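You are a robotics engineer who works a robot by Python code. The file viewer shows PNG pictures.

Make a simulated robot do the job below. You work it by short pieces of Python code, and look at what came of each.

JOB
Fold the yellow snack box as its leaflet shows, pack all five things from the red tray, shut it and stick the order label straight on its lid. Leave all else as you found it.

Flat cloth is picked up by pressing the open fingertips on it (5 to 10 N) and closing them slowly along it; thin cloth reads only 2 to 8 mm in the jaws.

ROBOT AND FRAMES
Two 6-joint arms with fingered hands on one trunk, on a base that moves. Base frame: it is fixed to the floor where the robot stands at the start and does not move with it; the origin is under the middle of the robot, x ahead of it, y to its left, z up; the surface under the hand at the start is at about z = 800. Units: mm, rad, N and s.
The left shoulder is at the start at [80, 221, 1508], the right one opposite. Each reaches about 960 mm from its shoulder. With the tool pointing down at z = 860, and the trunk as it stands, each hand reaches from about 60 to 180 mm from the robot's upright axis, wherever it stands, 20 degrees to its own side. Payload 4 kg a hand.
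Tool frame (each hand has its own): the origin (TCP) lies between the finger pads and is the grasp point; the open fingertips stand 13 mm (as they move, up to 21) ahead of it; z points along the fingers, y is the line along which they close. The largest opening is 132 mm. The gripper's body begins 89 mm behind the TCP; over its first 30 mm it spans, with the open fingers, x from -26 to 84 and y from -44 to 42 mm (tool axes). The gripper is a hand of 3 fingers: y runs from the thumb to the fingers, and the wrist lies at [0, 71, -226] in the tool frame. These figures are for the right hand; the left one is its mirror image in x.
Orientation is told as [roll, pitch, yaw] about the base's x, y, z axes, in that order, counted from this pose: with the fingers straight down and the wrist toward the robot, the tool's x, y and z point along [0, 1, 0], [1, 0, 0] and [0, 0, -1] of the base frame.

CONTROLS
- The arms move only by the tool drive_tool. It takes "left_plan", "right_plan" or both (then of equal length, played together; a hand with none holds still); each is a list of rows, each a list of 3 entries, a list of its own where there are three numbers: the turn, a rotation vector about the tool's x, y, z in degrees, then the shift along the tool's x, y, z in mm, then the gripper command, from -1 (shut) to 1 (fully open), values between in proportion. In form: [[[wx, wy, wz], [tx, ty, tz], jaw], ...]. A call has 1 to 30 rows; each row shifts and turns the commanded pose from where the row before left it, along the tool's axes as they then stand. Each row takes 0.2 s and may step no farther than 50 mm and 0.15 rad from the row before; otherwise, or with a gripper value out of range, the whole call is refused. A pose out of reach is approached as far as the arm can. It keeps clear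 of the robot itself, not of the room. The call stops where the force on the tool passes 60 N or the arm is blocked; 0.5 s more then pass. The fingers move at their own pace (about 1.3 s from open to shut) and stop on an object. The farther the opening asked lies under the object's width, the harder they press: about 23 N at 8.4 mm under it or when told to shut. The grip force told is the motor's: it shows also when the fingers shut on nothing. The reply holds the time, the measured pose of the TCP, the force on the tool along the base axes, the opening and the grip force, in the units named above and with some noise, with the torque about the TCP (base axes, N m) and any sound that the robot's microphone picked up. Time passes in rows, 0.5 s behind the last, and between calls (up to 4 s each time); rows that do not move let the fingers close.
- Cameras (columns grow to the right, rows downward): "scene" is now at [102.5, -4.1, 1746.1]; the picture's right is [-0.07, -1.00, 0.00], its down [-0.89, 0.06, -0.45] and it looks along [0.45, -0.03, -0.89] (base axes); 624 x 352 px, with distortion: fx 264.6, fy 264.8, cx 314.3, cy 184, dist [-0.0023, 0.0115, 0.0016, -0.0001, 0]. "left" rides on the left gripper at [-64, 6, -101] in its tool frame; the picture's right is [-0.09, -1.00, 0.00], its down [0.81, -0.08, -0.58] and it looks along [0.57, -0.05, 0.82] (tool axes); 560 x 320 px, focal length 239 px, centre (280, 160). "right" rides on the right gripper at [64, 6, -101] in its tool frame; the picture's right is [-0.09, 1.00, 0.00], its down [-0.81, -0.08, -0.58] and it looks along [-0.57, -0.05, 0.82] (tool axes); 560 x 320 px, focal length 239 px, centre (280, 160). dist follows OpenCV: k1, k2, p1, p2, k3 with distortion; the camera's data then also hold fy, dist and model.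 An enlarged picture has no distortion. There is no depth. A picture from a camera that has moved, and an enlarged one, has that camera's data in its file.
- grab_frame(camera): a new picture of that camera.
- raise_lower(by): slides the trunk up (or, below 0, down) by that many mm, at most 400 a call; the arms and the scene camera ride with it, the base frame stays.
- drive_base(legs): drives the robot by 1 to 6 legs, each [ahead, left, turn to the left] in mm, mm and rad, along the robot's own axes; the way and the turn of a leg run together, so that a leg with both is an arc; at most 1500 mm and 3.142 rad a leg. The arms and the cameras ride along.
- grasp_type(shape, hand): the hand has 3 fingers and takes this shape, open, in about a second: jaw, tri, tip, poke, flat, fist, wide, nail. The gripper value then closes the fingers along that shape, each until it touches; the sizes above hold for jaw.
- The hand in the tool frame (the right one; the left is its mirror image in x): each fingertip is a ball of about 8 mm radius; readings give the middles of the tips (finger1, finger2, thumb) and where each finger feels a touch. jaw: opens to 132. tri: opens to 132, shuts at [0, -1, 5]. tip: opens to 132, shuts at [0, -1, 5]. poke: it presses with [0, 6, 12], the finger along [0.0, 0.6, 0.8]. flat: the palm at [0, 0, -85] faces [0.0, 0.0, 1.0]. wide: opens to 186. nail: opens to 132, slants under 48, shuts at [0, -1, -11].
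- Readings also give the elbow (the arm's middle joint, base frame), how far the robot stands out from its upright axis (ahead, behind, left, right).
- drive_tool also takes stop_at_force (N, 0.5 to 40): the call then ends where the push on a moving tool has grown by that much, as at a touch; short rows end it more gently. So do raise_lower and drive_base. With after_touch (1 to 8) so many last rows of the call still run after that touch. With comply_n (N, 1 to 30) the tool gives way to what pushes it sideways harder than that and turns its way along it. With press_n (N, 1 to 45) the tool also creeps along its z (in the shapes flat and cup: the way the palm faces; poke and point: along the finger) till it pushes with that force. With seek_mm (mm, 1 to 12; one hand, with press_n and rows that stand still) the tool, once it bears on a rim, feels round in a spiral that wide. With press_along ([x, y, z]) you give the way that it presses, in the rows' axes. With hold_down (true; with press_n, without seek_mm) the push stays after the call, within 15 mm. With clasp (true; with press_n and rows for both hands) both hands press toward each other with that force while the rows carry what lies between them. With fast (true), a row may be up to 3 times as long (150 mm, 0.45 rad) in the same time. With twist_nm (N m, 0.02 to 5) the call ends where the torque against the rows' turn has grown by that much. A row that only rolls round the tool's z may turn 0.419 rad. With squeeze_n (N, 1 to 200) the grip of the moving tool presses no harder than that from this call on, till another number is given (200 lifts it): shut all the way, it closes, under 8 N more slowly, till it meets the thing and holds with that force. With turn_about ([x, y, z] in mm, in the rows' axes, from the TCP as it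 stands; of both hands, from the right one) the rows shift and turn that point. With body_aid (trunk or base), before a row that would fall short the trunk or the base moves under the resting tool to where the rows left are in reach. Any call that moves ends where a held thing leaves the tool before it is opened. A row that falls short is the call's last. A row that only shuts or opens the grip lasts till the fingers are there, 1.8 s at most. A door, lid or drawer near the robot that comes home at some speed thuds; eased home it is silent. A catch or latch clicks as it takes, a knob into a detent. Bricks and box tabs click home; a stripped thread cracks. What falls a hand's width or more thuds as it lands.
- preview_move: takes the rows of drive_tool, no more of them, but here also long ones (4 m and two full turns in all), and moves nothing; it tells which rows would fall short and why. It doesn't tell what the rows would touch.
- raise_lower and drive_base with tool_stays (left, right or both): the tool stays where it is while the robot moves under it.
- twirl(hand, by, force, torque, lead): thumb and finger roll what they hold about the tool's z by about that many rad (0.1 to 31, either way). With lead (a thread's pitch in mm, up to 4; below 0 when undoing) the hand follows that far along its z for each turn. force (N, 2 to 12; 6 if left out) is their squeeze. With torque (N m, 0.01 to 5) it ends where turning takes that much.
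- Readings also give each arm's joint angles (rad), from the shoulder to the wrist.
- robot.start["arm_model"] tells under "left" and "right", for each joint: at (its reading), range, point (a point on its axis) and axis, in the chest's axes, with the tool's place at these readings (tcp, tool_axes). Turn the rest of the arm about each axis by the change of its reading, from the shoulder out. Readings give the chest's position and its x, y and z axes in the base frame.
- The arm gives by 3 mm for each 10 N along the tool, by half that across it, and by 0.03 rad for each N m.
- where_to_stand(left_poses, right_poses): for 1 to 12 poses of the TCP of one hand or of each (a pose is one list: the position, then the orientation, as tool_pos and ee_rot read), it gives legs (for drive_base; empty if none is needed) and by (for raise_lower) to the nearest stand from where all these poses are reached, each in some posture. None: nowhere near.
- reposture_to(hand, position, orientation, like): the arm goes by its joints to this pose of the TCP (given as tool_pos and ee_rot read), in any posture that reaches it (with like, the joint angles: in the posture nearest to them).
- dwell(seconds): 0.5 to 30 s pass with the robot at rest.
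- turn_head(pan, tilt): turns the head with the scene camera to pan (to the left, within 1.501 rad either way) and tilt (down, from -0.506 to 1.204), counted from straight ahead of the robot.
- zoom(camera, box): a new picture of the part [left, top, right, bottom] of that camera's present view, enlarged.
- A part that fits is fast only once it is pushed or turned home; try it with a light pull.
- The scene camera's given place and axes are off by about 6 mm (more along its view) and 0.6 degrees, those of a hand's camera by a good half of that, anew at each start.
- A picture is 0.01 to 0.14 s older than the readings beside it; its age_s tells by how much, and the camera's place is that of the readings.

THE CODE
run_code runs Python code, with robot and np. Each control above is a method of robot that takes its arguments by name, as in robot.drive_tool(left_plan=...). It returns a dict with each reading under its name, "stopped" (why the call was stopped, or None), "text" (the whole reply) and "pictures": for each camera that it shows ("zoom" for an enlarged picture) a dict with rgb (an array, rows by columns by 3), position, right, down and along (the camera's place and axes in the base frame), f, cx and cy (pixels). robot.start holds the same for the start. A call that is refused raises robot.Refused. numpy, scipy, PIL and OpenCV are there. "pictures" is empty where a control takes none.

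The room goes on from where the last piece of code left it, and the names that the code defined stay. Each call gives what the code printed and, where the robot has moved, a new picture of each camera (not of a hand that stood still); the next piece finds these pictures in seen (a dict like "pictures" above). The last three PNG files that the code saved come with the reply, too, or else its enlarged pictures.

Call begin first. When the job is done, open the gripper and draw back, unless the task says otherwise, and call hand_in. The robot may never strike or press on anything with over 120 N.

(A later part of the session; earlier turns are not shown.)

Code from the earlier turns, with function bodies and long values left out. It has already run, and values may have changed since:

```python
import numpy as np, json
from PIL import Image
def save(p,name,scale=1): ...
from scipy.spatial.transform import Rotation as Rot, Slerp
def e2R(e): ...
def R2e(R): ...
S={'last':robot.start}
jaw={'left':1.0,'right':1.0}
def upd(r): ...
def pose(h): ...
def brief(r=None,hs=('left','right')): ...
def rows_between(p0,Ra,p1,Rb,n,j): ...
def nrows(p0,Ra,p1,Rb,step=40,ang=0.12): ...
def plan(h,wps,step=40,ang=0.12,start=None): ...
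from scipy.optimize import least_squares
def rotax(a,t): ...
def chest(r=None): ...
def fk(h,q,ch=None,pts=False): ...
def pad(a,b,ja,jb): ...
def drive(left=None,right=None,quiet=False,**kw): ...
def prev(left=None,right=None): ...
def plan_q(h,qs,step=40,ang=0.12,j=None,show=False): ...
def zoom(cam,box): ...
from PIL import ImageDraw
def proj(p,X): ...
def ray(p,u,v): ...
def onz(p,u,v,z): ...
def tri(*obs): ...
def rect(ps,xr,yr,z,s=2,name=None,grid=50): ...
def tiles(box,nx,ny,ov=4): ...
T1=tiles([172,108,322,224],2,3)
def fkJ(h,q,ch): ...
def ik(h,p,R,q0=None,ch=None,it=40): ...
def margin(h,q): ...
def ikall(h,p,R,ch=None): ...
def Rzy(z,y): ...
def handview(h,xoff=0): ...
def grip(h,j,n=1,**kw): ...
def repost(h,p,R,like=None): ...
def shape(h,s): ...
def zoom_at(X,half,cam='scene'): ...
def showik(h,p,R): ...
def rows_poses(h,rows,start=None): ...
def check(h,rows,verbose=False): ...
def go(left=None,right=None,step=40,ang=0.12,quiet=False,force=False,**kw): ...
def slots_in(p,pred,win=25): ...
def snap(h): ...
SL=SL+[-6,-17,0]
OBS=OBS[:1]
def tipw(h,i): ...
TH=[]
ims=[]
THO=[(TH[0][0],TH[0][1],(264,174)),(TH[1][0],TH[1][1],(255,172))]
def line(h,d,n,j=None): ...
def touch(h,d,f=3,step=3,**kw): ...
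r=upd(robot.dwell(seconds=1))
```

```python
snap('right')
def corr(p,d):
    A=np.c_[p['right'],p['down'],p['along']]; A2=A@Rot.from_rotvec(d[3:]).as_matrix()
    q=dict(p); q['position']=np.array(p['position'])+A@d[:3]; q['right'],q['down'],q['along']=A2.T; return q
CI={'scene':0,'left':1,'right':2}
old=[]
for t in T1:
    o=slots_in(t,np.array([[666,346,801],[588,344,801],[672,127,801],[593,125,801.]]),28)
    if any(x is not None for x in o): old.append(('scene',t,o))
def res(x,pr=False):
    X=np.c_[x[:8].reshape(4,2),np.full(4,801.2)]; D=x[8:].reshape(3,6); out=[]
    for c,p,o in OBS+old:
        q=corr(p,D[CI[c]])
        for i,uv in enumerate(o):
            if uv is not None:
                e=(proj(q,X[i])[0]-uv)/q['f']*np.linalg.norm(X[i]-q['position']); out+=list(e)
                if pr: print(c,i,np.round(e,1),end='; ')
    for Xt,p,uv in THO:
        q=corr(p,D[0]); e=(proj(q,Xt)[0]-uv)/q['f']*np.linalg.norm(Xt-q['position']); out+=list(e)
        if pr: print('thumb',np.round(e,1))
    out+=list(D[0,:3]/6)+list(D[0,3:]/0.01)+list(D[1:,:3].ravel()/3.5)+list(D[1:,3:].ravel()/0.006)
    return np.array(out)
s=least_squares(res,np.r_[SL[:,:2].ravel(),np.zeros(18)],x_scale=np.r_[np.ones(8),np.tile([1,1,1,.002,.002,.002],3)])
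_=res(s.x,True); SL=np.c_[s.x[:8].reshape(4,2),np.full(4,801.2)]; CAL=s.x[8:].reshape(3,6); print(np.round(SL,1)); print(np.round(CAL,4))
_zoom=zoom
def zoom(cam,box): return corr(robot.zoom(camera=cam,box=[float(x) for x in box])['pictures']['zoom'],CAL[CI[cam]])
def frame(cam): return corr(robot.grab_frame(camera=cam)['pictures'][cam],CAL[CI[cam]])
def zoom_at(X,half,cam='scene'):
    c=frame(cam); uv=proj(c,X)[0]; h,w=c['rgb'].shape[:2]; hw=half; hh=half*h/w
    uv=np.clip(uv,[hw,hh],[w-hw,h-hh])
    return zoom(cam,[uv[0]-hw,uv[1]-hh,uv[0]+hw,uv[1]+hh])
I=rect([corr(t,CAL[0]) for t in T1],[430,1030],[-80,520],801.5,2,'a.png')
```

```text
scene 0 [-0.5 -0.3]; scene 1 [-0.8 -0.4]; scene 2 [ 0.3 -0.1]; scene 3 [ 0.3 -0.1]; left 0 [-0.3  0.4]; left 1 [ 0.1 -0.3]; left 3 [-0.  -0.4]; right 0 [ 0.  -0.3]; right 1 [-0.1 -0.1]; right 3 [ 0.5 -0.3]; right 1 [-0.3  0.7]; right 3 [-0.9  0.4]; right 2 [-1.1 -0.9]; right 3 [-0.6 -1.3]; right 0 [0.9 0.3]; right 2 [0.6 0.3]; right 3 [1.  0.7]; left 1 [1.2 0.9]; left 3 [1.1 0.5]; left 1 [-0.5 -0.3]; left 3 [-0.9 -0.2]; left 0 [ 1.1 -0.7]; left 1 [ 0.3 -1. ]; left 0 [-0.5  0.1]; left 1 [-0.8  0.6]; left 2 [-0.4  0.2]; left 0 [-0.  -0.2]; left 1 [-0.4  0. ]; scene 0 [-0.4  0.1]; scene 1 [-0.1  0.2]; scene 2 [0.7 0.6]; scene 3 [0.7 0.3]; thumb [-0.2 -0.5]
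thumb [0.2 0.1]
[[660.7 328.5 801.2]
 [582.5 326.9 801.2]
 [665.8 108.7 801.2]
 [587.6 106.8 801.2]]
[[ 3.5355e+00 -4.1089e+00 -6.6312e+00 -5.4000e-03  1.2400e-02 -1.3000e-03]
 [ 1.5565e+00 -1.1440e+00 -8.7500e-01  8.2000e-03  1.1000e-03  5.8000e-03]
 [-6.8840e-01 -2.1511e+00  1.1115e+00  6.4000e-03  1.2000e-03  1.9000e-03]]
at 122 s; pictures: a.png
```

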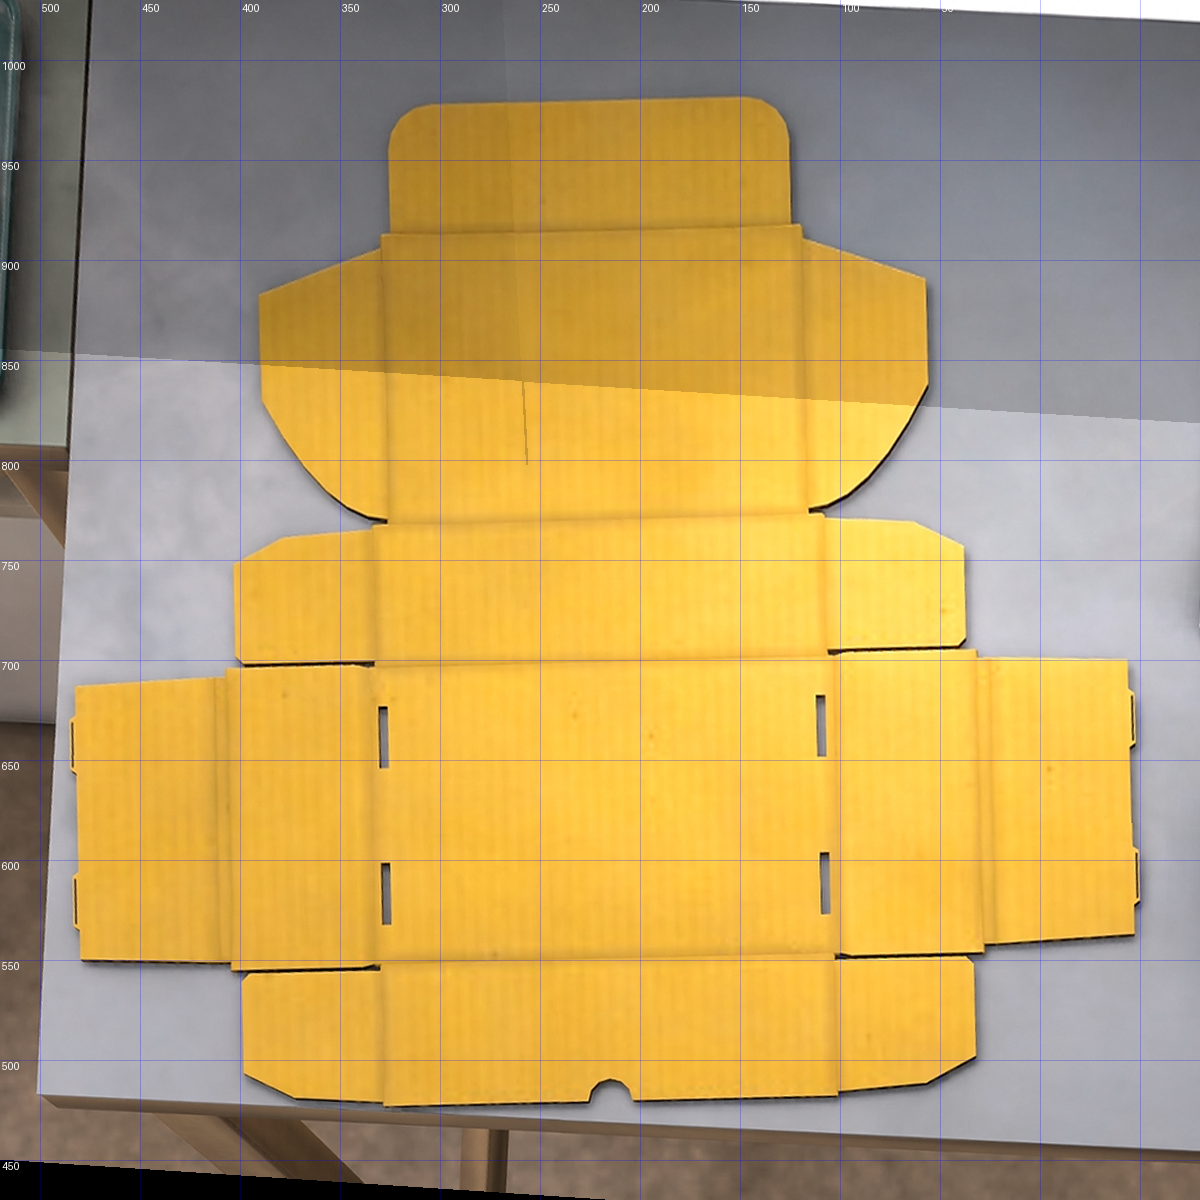

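```python
BX={'c':np.array([624.2,217.7,801.0]),'yaw':0.0232}
def Rz(a): return Rot.from_euler('z',a).as_matrix()
def B(u,v,w=0): return BX['c']+Rz(BX['yaw'])@np.array([u,v,w],float)
def toB(X): return Rz(BX['yaw']).T@(np.array(X)-BX['c'])
def BR(z,y): return Rz(BX['yaw'])@Rzy(z,y)
# panels: name:(parent, hinge point (flat coords), outward direction, polygon)
def mir(P): return [(a,-b) for a,b in P]
earF=[(-77,113),(-77,180),(-80,183),(-127,183),(-140,158),(-143,113)]
earB=[(-a,b) for a,b in earF]
dust=[(146,105),(147,113),(153,126),(172,145),(208,167),(261,167),(282,105)]
PAN={'base':(None,None,None,[(-74.5,-116),(74.5,-116),(74.5,116),(-74.5,116)]),
'F':('base',(-74.5,0),(-1,0),[(-74.5,-113),(-145,-113),(-145,-11),(-134,0),(-145,11),(-145,113),(-74.5,113)]),
'K':('base',(74.5,0),(1,0),[(74.5,-113),(144.5,-113),(144.5,113),(74.5,113)]),
'lid':('K',(144.5,0),(1,0),[(144.5,-105),(289,-105),(289,105),(144.5,105)]),
'tuck':('lid',(289,0),(1,0),[(289,-100),(335,-100),(348,-94),(354,-80),(354,80),(348,94),(335,100),(289,100)])}
for s,sg,M in (('L',1,lambda P:P),('R',-1,mir)):
    PAN['eF'+s]=('F',(0,113*sg),(0,sg),M(earF)); PAN['eK'+s]=('K',(0,113*sg),(0,sg),M(earB)); PAN['d'+s]=('lid',(0,105*sg),(0,sg),M(dust))
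    PAN['S'+s]=('base',(0,116*sg),(0,sg),M([(-75.5,116),(-75.5,188),(75.5,188),(75.5,116)]))
    PAN['T'+s]=('S'+s,(0,188*sg),(0,sg),M([(-72,188),(-72,194.5),(72,194.5),(72,188)]))
    PAN['I'+s]=('T'+s,(0,194.5*sg),(0,sg),M([(-71.5,194.5),(-68.5,264),(68.5,264),(71.5,194.5)]))
ANG={k:0.0 for k in PAN}
def panT(n,A=None):
    A=A or ANG; par,hp,od,_=PAN[n]
    if par is None: return Rz(BX['yaw']),BX['c'].copy()
    R,t=panT(par,A); ax=np.cross([od[0],od[1],0],[0,0,1]); Ri=rotax(ax,np.radians(A[n])); p=np.array([hp[0],hp[1],0.])
    return R@Ri,R@(p-Ri@p)+t
def pp(n,u,v,w=0,A=None):
    R,t=panT(n,A); return R@np.array([u,v,w],float)+t
def overlay(p,name=None,scale=2,A=None,only=None):
    I=Image.fromarray(np.asarray(p['rgb']).astype(np.uint8)); I=I.resize((int(I.width*scale),int(I.height*scale)),Image.LANCZOS); D=ImageDraw.Draw(I)
    for n in (only or PAN):
        X=np.array([pp(n,a,b,0,A) for a,b in PAN[n][3]])
        if ((X-p['position'])@p['along']).min()<5: continue
        uv=proj(p,X)*scale; D.line([tuple(x) for x in uv]+[tuple(uv[0])],fill=(255,0,0),width=1)
    if name: I.save(name)
    return I
def slotsB(): return np.array([B(a,b,0.2) for a,b in ((39.1,110),(-39.1,110),(39.1,-110),(-39.1,-110))])
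def locate(ps,win=28):
    if isinstance(ps,dict): ps=[ps]
    loc=np.array([(39.1,110),(-39.1,110),(39.1,-110),(-39.1,-110)]); a=[];b=[]
    for p in ps:
        for i,uv in enumerate(slots_in(p,slotsB(),win)):
            if uv is not None: a.append(loc[i]); b.append(onz(p,*uv,801.2)[:2])
    if len(a)<2: print('slots found',len(a),b); return
    a=np.array(a);b=np.array(b); A=a-a.mean(0);Bb=b-b.mean(0); th=np.arctan2((A[:,0]*Bb[:,1]-A[:,1]*Bb[:,0]).sum(),(A*Bb).sum())
    c=b.mean(0)-Rz(th)[:2,:2]@a.mean(0); e=np.abs(a@Rz(th)[:2,:2].T+c-b).max(); print('box',np.round(c,1),round(th,4),'n',len(a),'err',round(e,1))
    if e<3: BX['c'][:2]=c; BX['yaw']=th
Rhold=BR([0,0,-1],[0,-1,0])
go(right=[(pose('right')[0]+[0,0,12],None),(B(5,-15,24),Rhold)],step=20)
r=touch('right',[0,0,-15],3,2)
p,R=pose('right')
r=drive(right=line('right',[0,0,0],4)+line('right',[-40,0,0],10),press_n=8)
BX['c'][0]-=40
sc=zoom_at(B(60,0),100); overlay(sc,'a.png')
```

```text
t 123.0 stopped None
  right [628.1, 205.0, 824.8] [-0.001, 0.001, -1.547] F [-0.3, -0.3, -0.2] w 131.6 gf 0.1
t 125.1 stopped stopped in row 8 (right hand): the force on the tool changed by as much as was asked; the commanded pose now lies on the row's line, as far along as the tool got
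  right [628.7, 202.2, 815.9] [-0.003, 0.001, -1.549] F [-0.4, 0.0, 1.3] w 131.8 gf 0.0
t 128.4 stopped None
  right [591.5, 201.8, 814.3] [0.005, -0.002, -1.547] F [5.1, -1.1, 8.4] w 131.8 gf 0.0
at 128 s; pictures: scene, right, a.png
```

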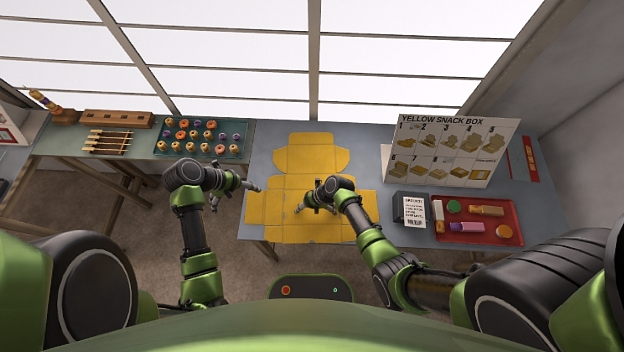

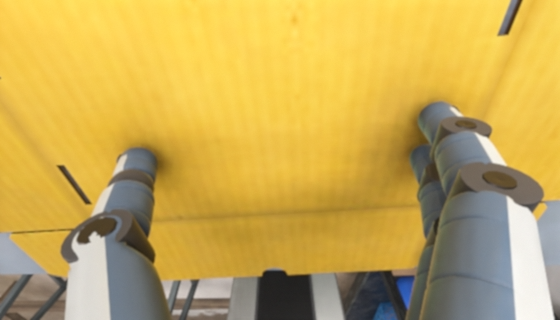

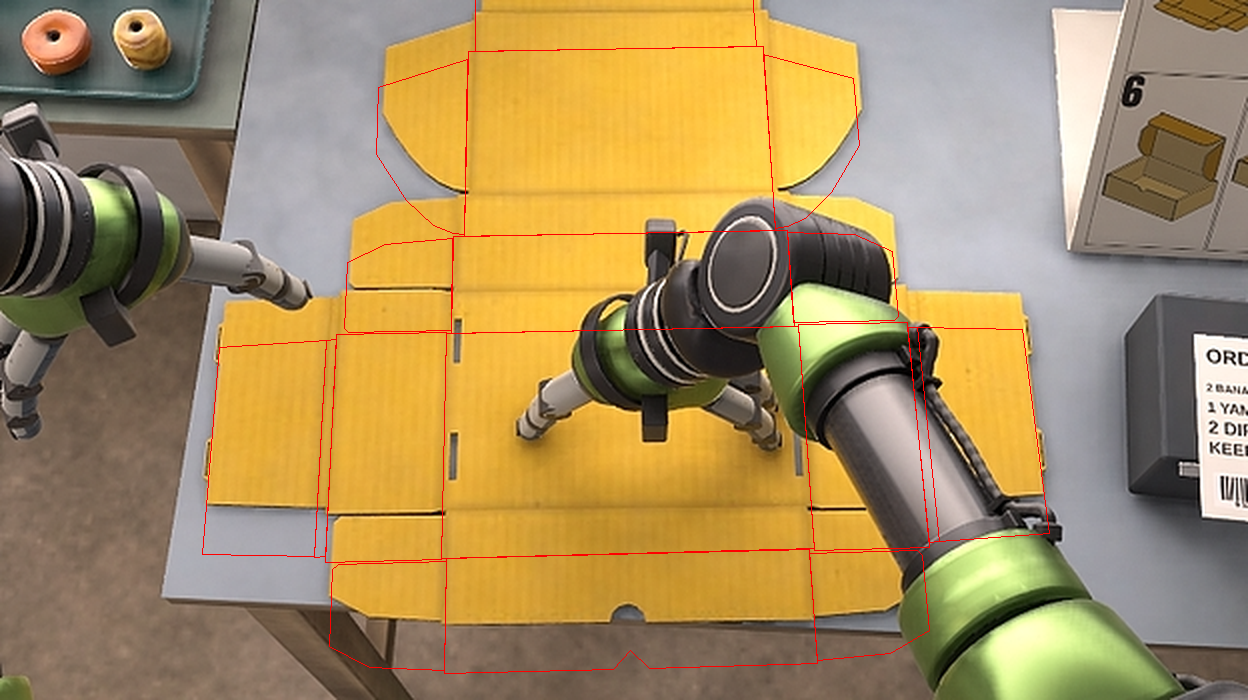

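```python
print(S['last']['right_fingertips'])
go(right=[(pose('right')[0]+[0,0,12],None)],step=6)
BX['c'][0]+=29
sc=zoom_at(B(0,0),70); locate(sc); locate(sc)
I=rect(zoom_at(B(-120,20),60),[430,560],[20,420],801,3,'a.png',grid=20)
```

```text
[[12.4, 74.2, 5.4], [-11.5, 74.8, 3.8], [-0.9, -74.7, 3.7]]
t 129.5 stopped None
  right [587.6, 201.4, 822.6] [0.003, -0.002, -1.547] F [-0.1, 0.1, 1.3] w 131.1 gf 0.0
box [611.6 217.4] 0.0093 n 2 err 0.3
box [611.6 217.4] 0.0093 n 2 err 0.3
at 129 s; pictures: scene, right, a.png
```

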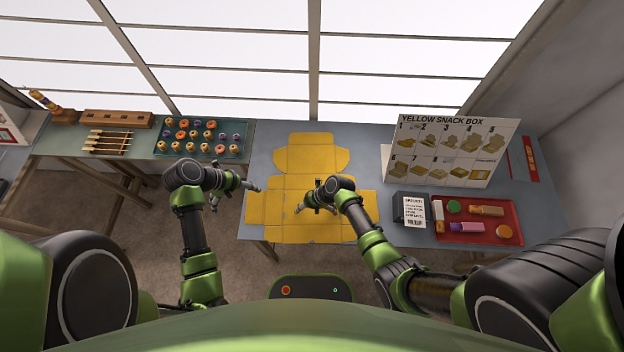

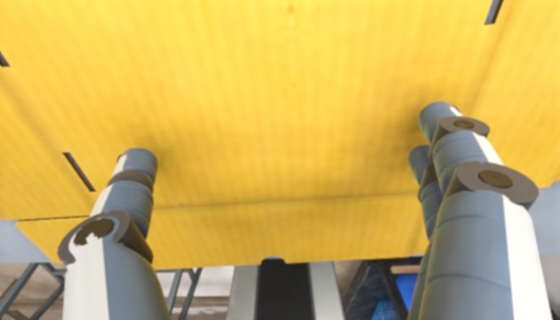

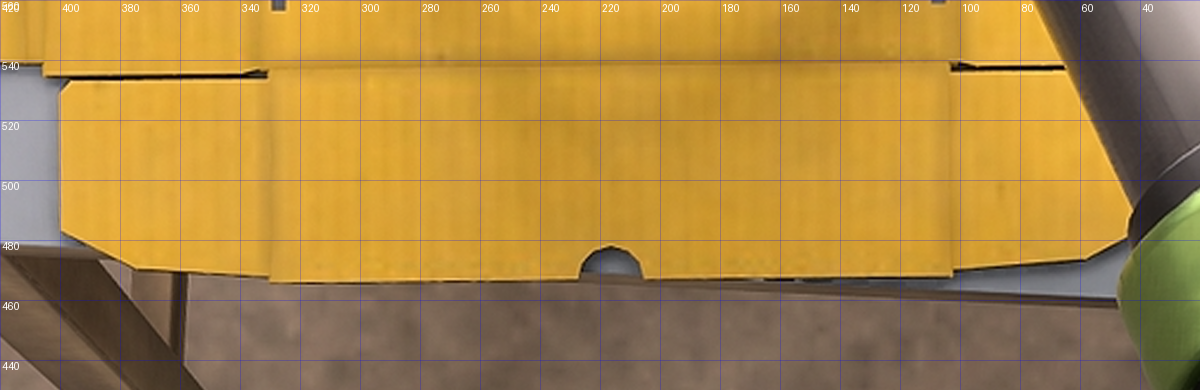

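```python
Rhold=BR([0,0,-1],[0,-1,0])
go(right=[(B(30,-5,22),Rhold)],step=20,quiet=True)
r=touch('right',[0,0,-15],3,2)
r=drive(right=line('right',[0,0,0],6),press_n=14,hold_down=True); print(r['right_fingertips'],[l for l in r['text'].split('\n') if 'touch' in l])
r=drive(right=line('right',[-24,0,0],12),press_n=14); print(r['right_fingertips'],[l for l in r['text'].split('\n') if 'touch' in l])
BX['c'][0]-=12
sc=zoom_at(B(0,0),70); locate(sc,36); locate(sc)
```

```text
t 132.5 stopped stopped in row 7 (right hand): the force on the tool changed by as much as was asked; the commanded pose now lies on the row's line, as far along as the tool got
  right [642.3, 213.4, 815.7] [-0.003, 0.003, -1.564] F [-0.2, 0.9, 1.6] w 131.6 gf 0.0
t 134.0 stopped None
  right [642.1, 214.8, 814.3] [-0.002, 0.002, -1.564] F [-4.0, -1.2, 14.6] w 132.0 gf 0.1
[[11.4, 75.6, 5.0], [-12.6, 75.7, 4.1], [-0.9, -74.7, 3.7]] ['right_touch: [[10.9, 75.5, 10.8], [-12.3, 75.1, 11.1], [-0.3, -75.6, 10.7]]']
t 136.8 stopped None
  right [625.2, 215.1, 813.6] [0.009, -0.001, -1.557] F [5.5, 0.1, 13.6] w 130.9 gf 0.0
[[11.7, 74.4, 5.0], [-12.4, 72.0, 4.5], [-0.9, -74.7, 3.7]] ['right_touch: [[11.1, 75.8, 10.9], [-13.5, 75.9, 11.2], [-0.9, -74.5, 10.2]]']
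box [608.5 217.8] 0.0065 n 3 err 0.6
box [608.4 217.8] 0.0061 n 3 err 0.6
at 137 s; pictures: scene, right, 206_zoom.png
```

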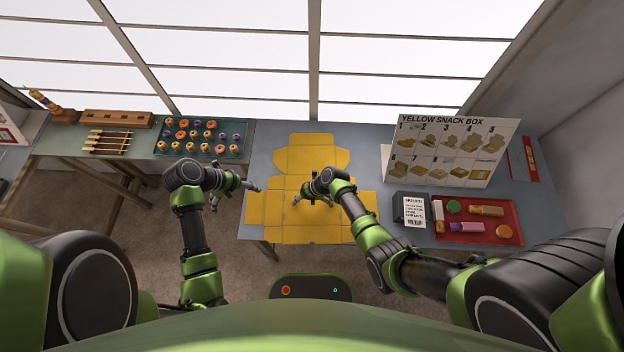

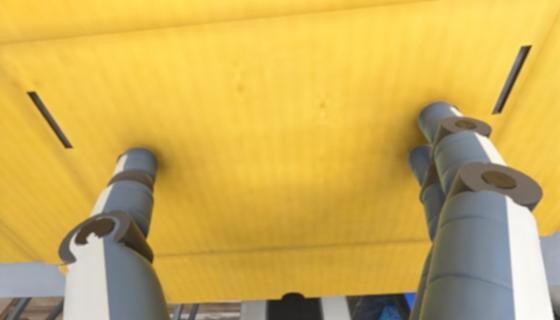

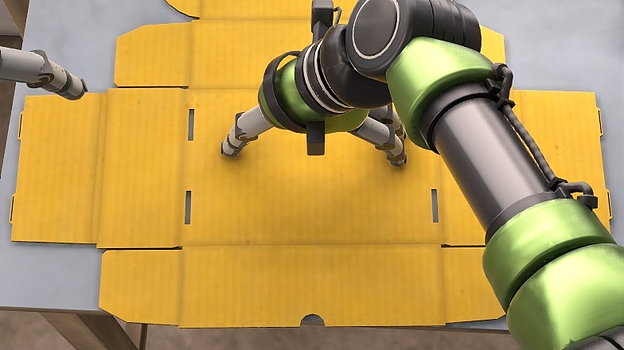

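```python
go(right=[(B(40,-5,24),Rhold)],step=10,quiet=True)
r=touch('right',[0,0,-15],2,2)
r=drive(right=line('right',[0,0,0],3)+line('right',[-26,0,0],12),press_n=3); print(r['right_fingertips'],[l for l in r['text'].split('\n') if 'touch' in l])
BX['c'][0]-=15
sc=zoom_at(B(0,0),70); locate(sc,36); locate(sc)
```

```text
!! off by right 8.228498336117154
t 139.2 stopped stopped in row 4 (right hand): the force on the tool changed by as much as was asked; the commanded pose now lies on the row's line, as far along as the tool got
  right [643.0, 210.9, 816.4] [-0.007, 0.003, -1.569] F [0.3, 0.7, 0.4] w 131.2 gf 0.1
t 142.8 stopped None
  right [616.3, 212.6, 816.5] [-0.012, 0.0, -1.565] F [1.3, 1.2, 2.9] w 132.1 gf 0.0
[[11.9, 73.8, 6.1], [-11.4, 74.4, 5.1], [-0.9, -74.7, 3.7]] ['right_touch: [[11.5, 74.5, 12.6], [-11.0, 74.8, 12.9], [-0.6, -75.0, 13.0]]']
box [604.8 217.7] 0.0042 n 3 err 0.5
box [604.7 217.7] 0.0031 n 3 err 0.6
at 143 s; pictures: scene, right, 212_zoom.png
```

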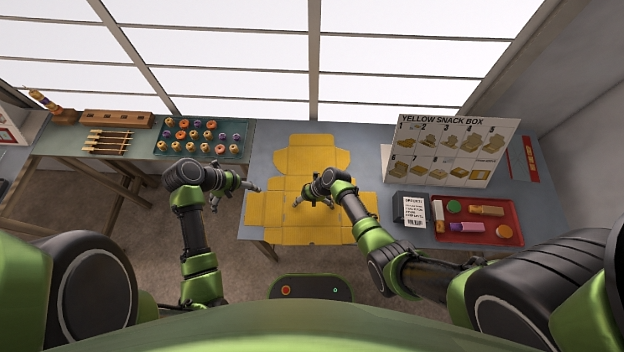

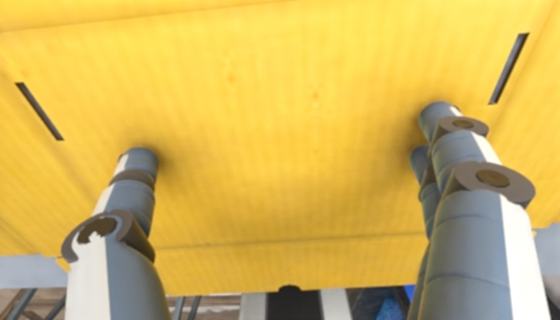

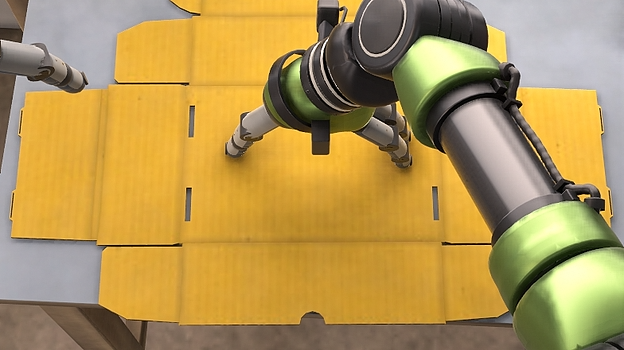

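```python
def hold(h,n=14,rows=6,**kw):
    r=drive(**{h:line(h,[0,0,0],rows)},press_n=n,hold_down=True,**kw); return r
def feel(h):
    return [l for l in S['last']['text'].split('\n') if l.startswith(h+'_touch')]
r=hold('right',14)
r=shape('left','flat'); print(r['left_fingertips'])
WF=np.array([0,24,16.])
def at(X,R,W): return np.array(X)-R@np.array(W,float)
def fpt(th,r_,off=9):
    t=np.radians(th); return -74.5-r_*np.cos(t)-off*np.sin(t), r_*np.sin(t)-off*np.cos(t)
for pit in (-60,-45):
  for yw in (0,-0.3):
    R=Rz(BX['yaw'])@e2R([0,np.radians(pit),yw])
    for u,w in ((-143,-18),(-83,55),(-42,45)):
        showik('left',at(B(u,60,w),R,WF),R)
print(S['last']['left_joint angles'])
```

```text
t 144.7 stopped None
  right [615.1, 211.4, 813.4] [-0.011, -0.002, -1.565] F [0.1, -0.8, 12.9] w 132.1 gf 0.1
[[-12.1, 24.1, 16.8], [11.7, 24.2, 15.9], [0.1, 20.9, 2.4]]
left [436. 277. 770.] [([-1.41, -0.27, 0.0, 1.13, -0.46, -0.86, 1.72], 0.46)]
left [496. 277. 843.] [([-1.09, -0.37, 0.0, 1.47, -0.37, -0.97, 1.29], 0.77)]
left [537. 277. 833.] [([-0.92, -0.3, 0.0, 1.39, -0.35, -0.91, 1.11], 0.85)]
left [437. 285. 770.] [([-1.27, -0.38, 0.0, 1.2, -0.47, -0.67, 1.32], 0.6)]
left [497. 285. 843.] [([-0.87, -0.46, 0.0, 1.53, -0.26, -0.79, 0.73], 0.69)]
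left [538. 285. 833.] [([-0.69, -0.38, 0.0, 1.44, -0.19, -0.75, 0.52], 0.77)]
left [433. 277. 777.] [([-1.15, -0.33, 0.0, 1.34, -0.09, -0.98, 1.2], 0.72)]
left [493. 277. 850.] [([-0.89, -0.36, 0.0, 1.61, -0.07, -1.2, 0.92], 0.79)]
left [534. 277. 840.] [([-0.76, -0.28, 0.0, 1.52, -0.06, -1.18, 0.79], 0.83)]
left [434. 285. 777.] [([-1.0, -0.4, 0.0, 1.38, -0.07, -0.92, 0.75], 0.75)]
left [494. 286. 850.] [([-0.73, -0.42, 0.0, 1.65, -0.04, -1.15, 0.45], 0.73)]
left [535. 286. 840.] [([-0.61, -0.33, 0.0, 1.55, -0.03, -1.14, 0.32], 0.82)]
[0.281, -0.209, 0.0, 1.981, 0.691, -1.632, 1.812]
at 146 s; pictures: scene, left
```

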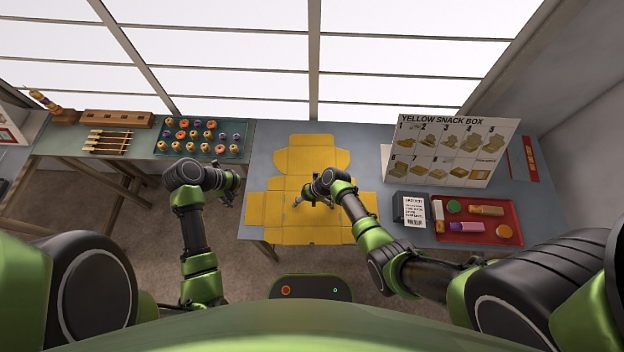

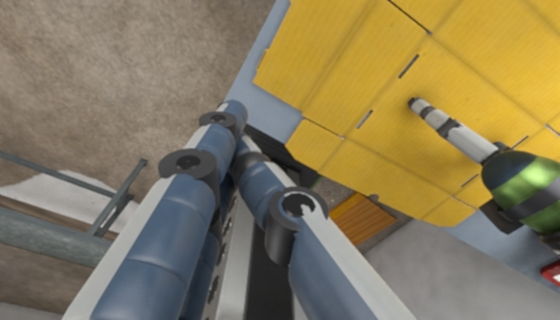

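```python
RF=Rz(BX['yaw'])@e2R([0,np.radians(-52),0])
w=[([520,420,960],[0,-0.4,0.7]),(at(B(-150,80,80),RF,WF),RF),(at(B(-175,70,20),RF,WF),RF),(at(B(-170,65,-20),RF,WF),RF)]
rows=plan('left',w); print(check('left',rows)); t=prev(left=rows)
if 'every row' in t: go(left=w)
print(toB(tipw('left',0)),toB(tipw('left',1)), S['last']['right_force'])
```

```text
{'err': 0.0, 'margin': 0.15, 'sing': 0.93, 'jump': 0.17, 'q': [-1.46, -0.33, 0.0, 1.27, -0.26, -0.93, 1.61]}
every row is in reach
left fingertips at the last pose, as now bent (base frame): [[434.0, 268.0, 781.0], [434.0, 292.0, 781.0], [421.0, 280.0, 788.0]]
t 151.0 stopped None
  left [406.2, 282.7, 773.1] [-0.003, -0.912, 0.008] F [-0.3, 0.2, 0.1] w 0.0 gf 0.1
[-170.98234515   53.83191372  -18.99367344] [-171.76975002   77.62912565  -19.48631688] [-0.9, 0.2, 14.9]
at 151 s; pictures: scene, left
```

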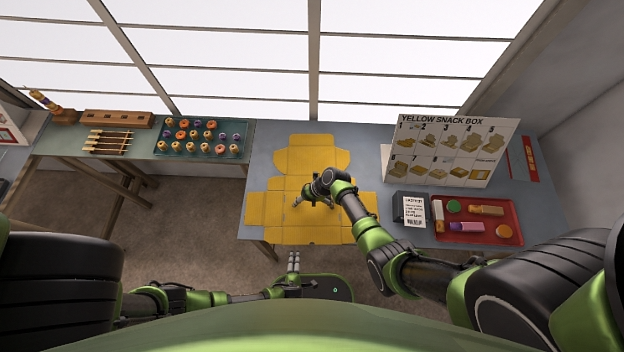

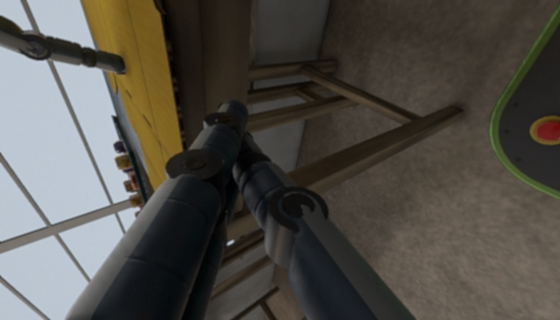

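```python
go(left=[(at(B(-158,80,-17),RF,WF),RF)],step=10,quiet=True)
r=touch('left',[18,0,0],2.5,1.5); print(toB(tipw('left',0)),toB(tipw('left',1)),feel('left'))
r=drive(left=line('left',[-1,0,0],1)+line('left',[0,0,16],5)+line('left',[3,0,10],4)+line('left',[6,0,4],3)+line('left',[0,0,0],3))
print(toB(tipw('left',0)),toB(tipw('left',1)),feel('left'),r['left_mean force'],r['right_force'])
sc=zoom_at(B(-40,20),70); save(sc,'a.png',2)
```

```text
t 155.4 stopped stopped in row 12 (left hand): the force on the tool changed by as much as was asked; the commanded pose now lies on the row's line, as far along as the tool got
  left [435.4, 294.9, 774.0] [-0.001, -0.911, 0.002] F [-1.3, -0.4, -0.7] w 0.0 gf 0.0
[-141.78841048   65.81042134  -18.13551646] [-142.47112204   89.61146597  -18.59831179] []
t 158.7 stopped None
  left [441.7, 297.8, 802.1] [0.0, -0.907, 0.005] F [-6.0, 1.6, -1.9] w 0.0 gf 0.2
[-135.39918364   68.78886591    9.8481221 ] [-136.17388647   92.58742782    9.40282839] [] [-5.33, 0.75, -2.56] [2.7, 1.1, 12.9]
at 159 s; pictures: scene, left, a.png
```

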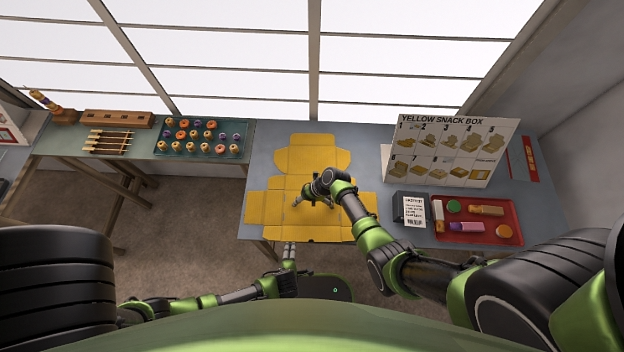

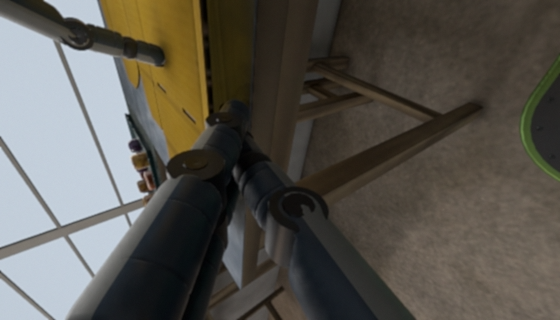

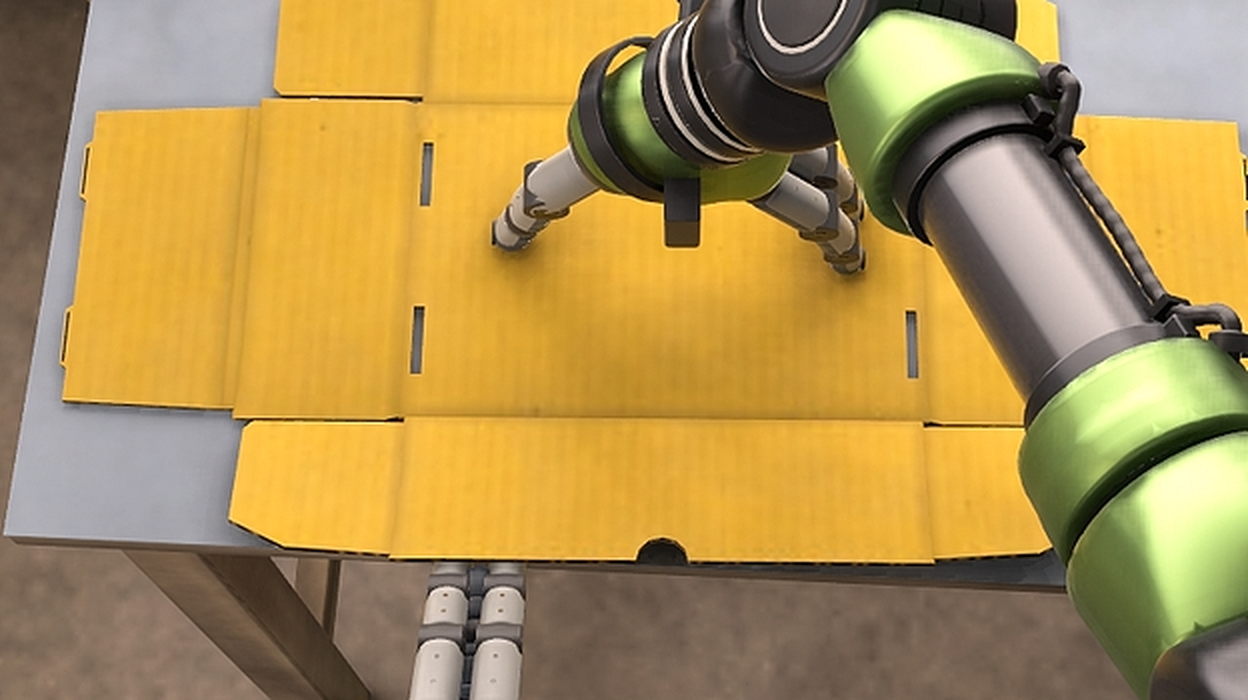

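```python
for ths in ((22,30,38,45),(52,60,68),(75,82,90)):
    w=[(at(B(fpt(t,61)[0],78,fpt(t,61)[1]),RF,WF),RF) for t in ths]
    r=go(left=w,step=5,quiet=True); r=upd(robot.dwell(seconds=0.6)); print(ths[-1],np.round(toB(tipw('left',0))),r['left_mean force'],r['right_mean force'],feel('left'))
sc=zoom_at(B(-40,20),70); ANG['F']=90; overlay(sc,'a.png',only=['F','base','eFL'])
```

```text
45 [-123.   63.   35.] [-1.67, 0.6, -3.85] [0.89, 0.62, 14.83] []
68 [-107.   66.   52.] [-3.24, 0.39, -3.05] [1.55, 1.21, 13.52] []
90 [-86.  66.  60.] [-3.27, 1.13, -2.11] [1.24, 1.81, 13.26] []
at 167 s; pictures: scene, left, a.png
```

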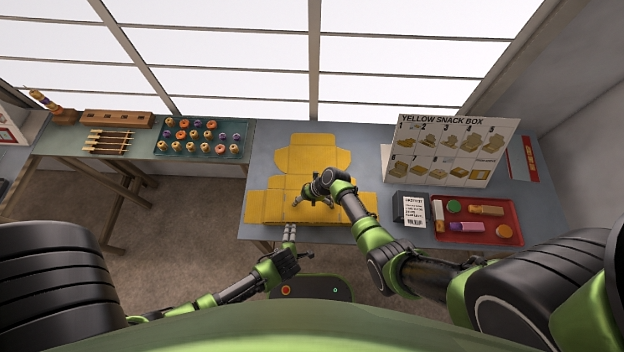

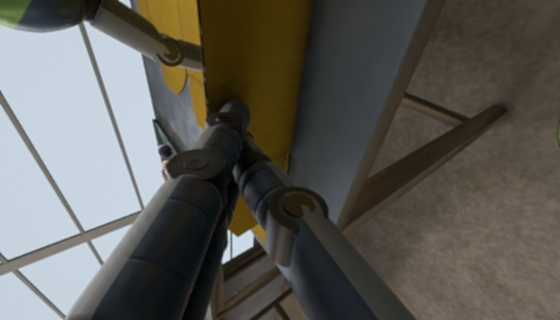

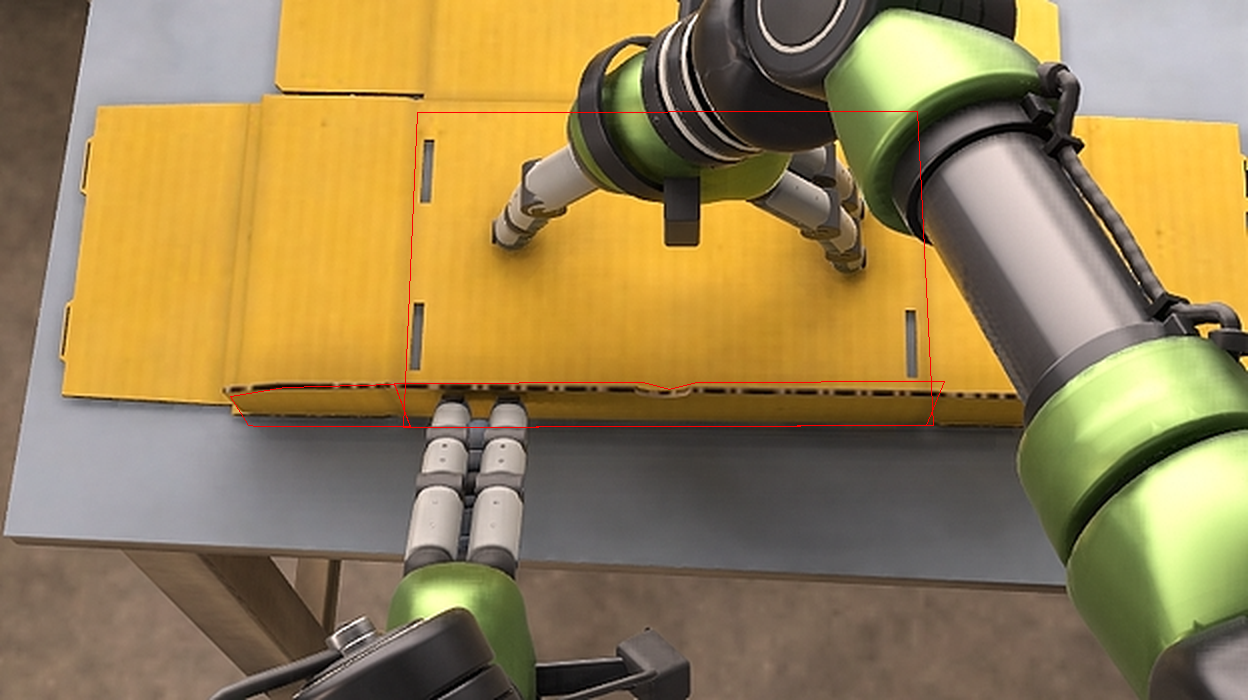

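```python
r=go(left=[(at(B(-100,78,58),RF,WF),RF),(at(B(-150,78,60),RF,WF),RF)],step=8)
sc=zoom_at(B(-40,20),70); locate(sc)
def fan(p,n,angs,name,scale=2,pts=None):
    I=Image.fromarray(np.asarray(p['rgb']).astype(np.uint8)); I=I.resize((int(I.width*scale),int(I.height*scale)),Image.LANCZOS); D=ImageDraw.Draw(I)
    for a in angs:
        A=dict(ANG); A[n]=a
        for q_ in pts:
            u,v=proj(p,pp(n,*q_,0,A))[0]*scale; D.ellipse([u-1.5,v-1.5,u+1.5,v+1.5],fill='red'); D.text((u+4,v-5),str(a),fill='blue')
    I.save(name)
fan(sc,'F',range(0,140,10),'a.png',pts=[(-145,113),(-145,-11)])
```

```text
t 169.8 stopped None
  left [427.7, 292.9, 850.6] [0.0, -0.908, -0.003] F [-0.6, 0.7, 0.0] w 0.0 gf 0.0
box [607.6 218.5] -0.017 n 3 err 0.6
at 170 s; pictures: scene, left, a.png
```

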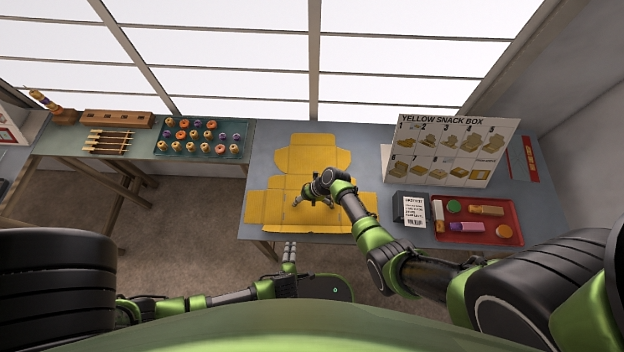

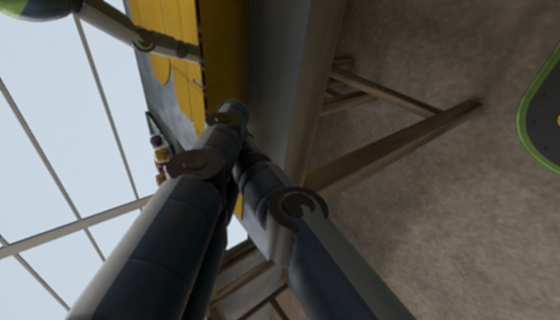

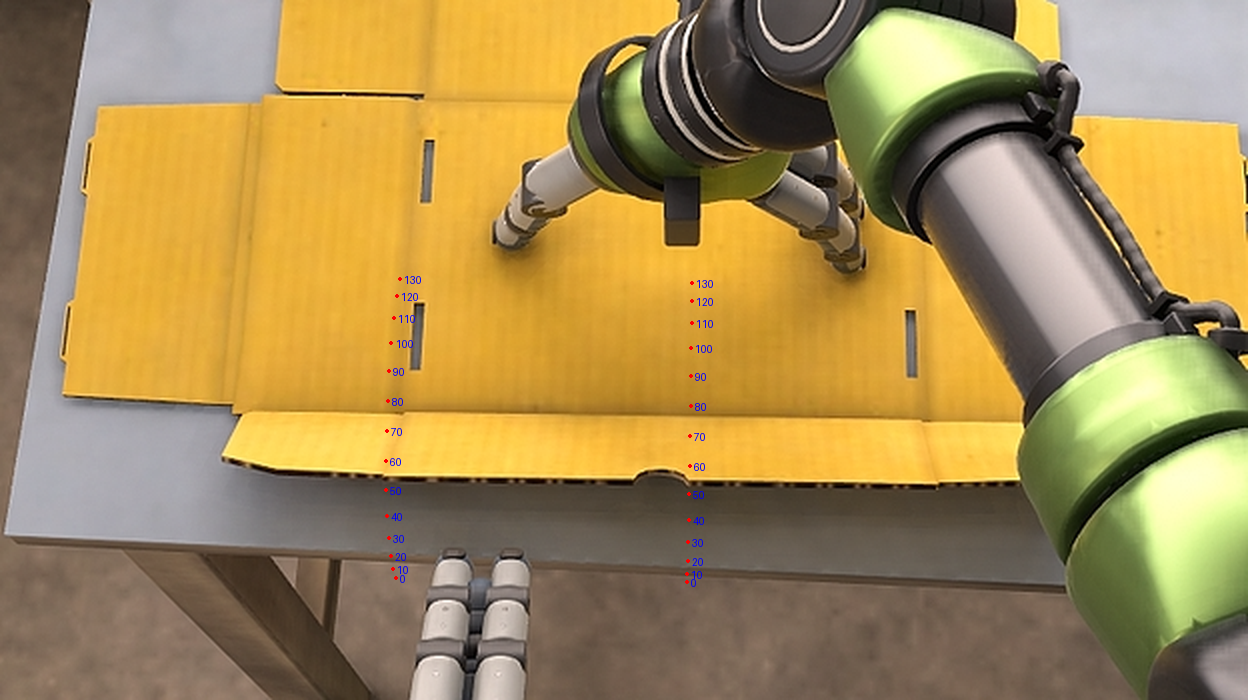

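```python
RF=Rz(BX['yaw'])@e2R([0,np.radians(-52),0])
def Fw(t,r_,v,off=9): u,w=fpt(t,r_,off); return (at(B(u,v,w),RF,WF),RF)
r=go(left=[Fw(45,58,40,14)],step=15,quiet=True)
r=go(left=[Fw(t,58,40) for t in (55,65,75,85,95,105,115,124)],step=6,quiet=True); r=upd(robot.dwell(seconds=1)); print(np.round(toB(tipw('left',0))),r['left_mean force'],r['right_mean force'])
sc=zoom_at(B(-40,20),70); fan(sc,'F',range(60,150,10),'a.png',pts=[(-145,113),(-145,-11)])
r=go(left=[Fw(t,58,40) for t in (110,95,80,65)],step=8,quiet=True); r=upd(robot.dwell(seconds=2))
sc=zoom_at(B(-40,20),70); locate(sc); fan(sc,'F',range(60,150,10),'b.png',pts=[(-145,113),(-145,-11)])
```

```text
[-49.  30.  52.] [-4.14, 0.28, 0.42] [1.95, 1.66, 12.99]
box [607.9 218.5] -0.0145 n 3 err 0.6
at 180 s; pictures: scene, left, a.png, b.png
```

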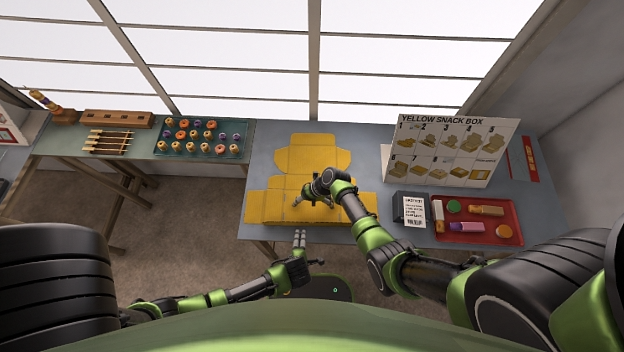

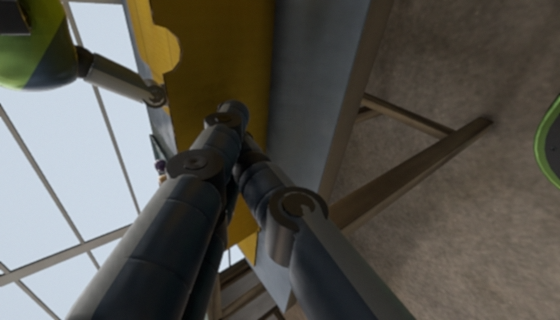

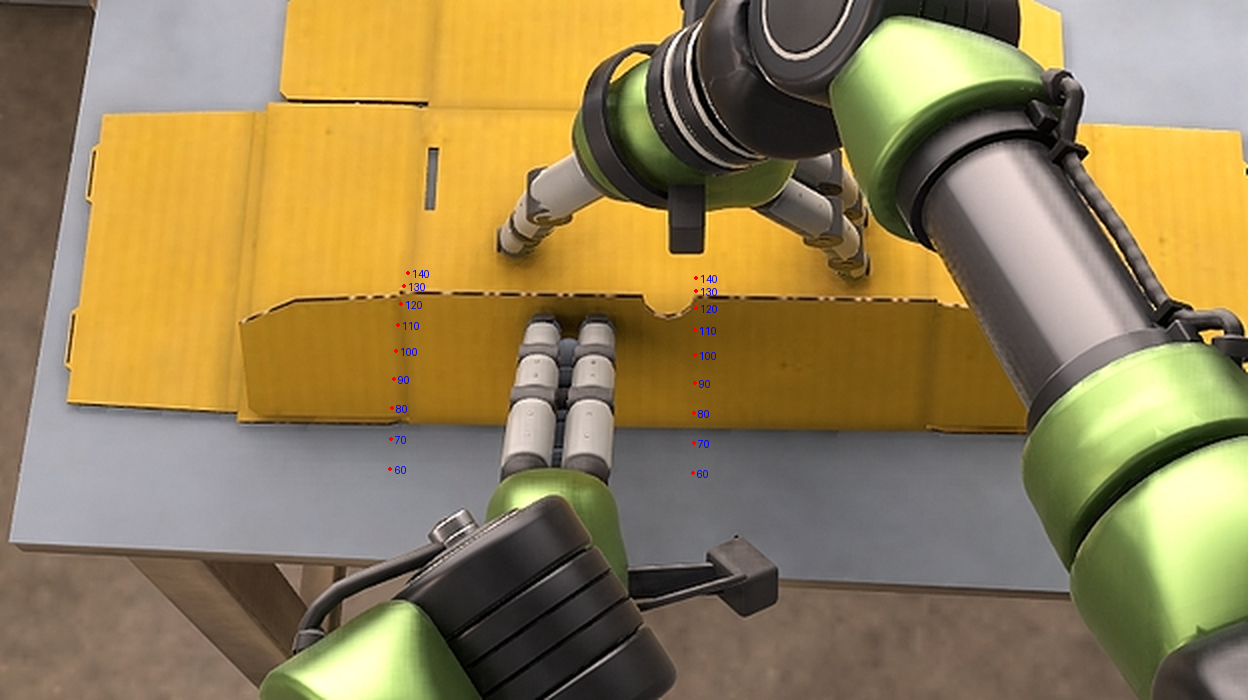

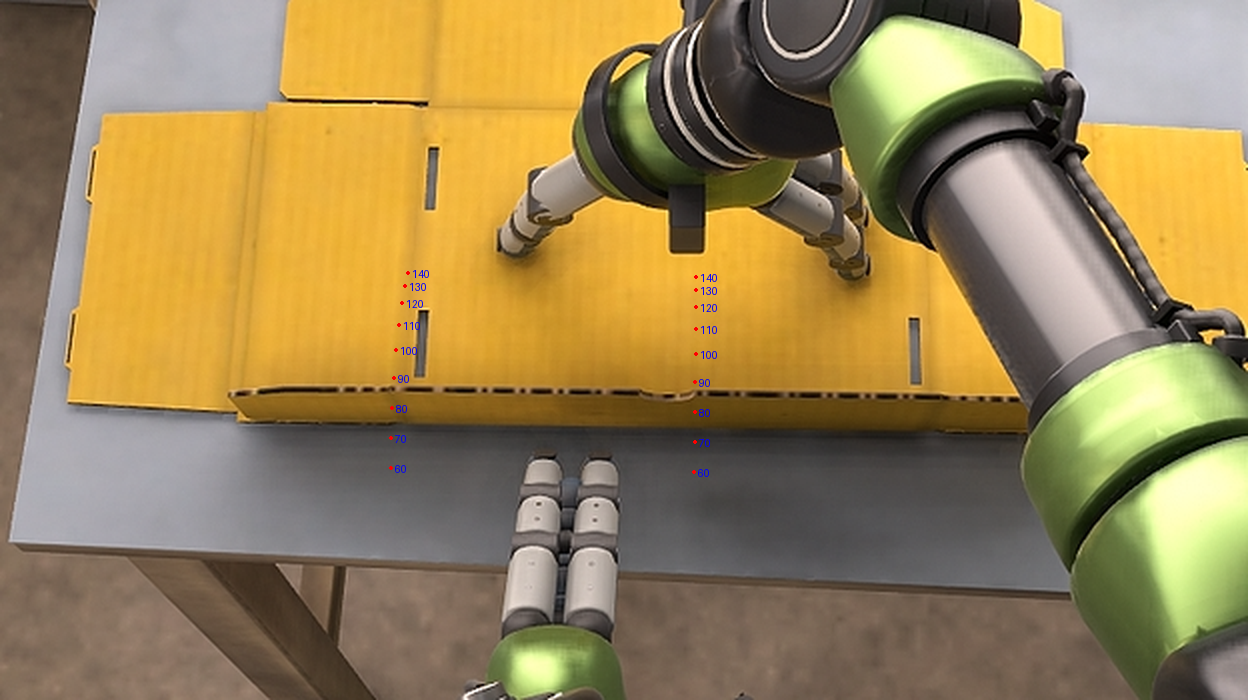

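```python
r=go(left=[Fw(t,58,40) for t in (75,85,95,105,115,123,130)],step=6,quiet=True); r=upd(robot.dwell(seconds=1)); print(np.round(toB(tipw('left',0))),r['left_mean force'],r['right_mean force'])
r=go(left=[Fw(t,58,40) for t in (115,100,85,70)]+[(at(B(-130,60,90),RF,WF),RF)],step=10,quiet=True); r=upd(robot.dwell(seconds=2))
sc=zoom_at(B(-40,20),70); locate(sc); fan(sc,'F',range(60,150,10),'b.png',pts=[(-145,113),(-145,-11)])
print(S['last']['left_joint angles'],S['last']['right_joint angles'])
```

```text
[-46.  28.  48.] [-4.55, -0.54, 0.03] [1.85, 0.26, 13.29]
box [609.1 218.5] -0.0127 n 3 err 1.1
[-1.192, -0.476, 0.0, 1.74, -0.209, -1.189, 1.251] [-0.36, 0.134, 0.0, 1.059, 0.761, -1.061, 1.59]
at 190 s; pictures: scene, left, b.png
```

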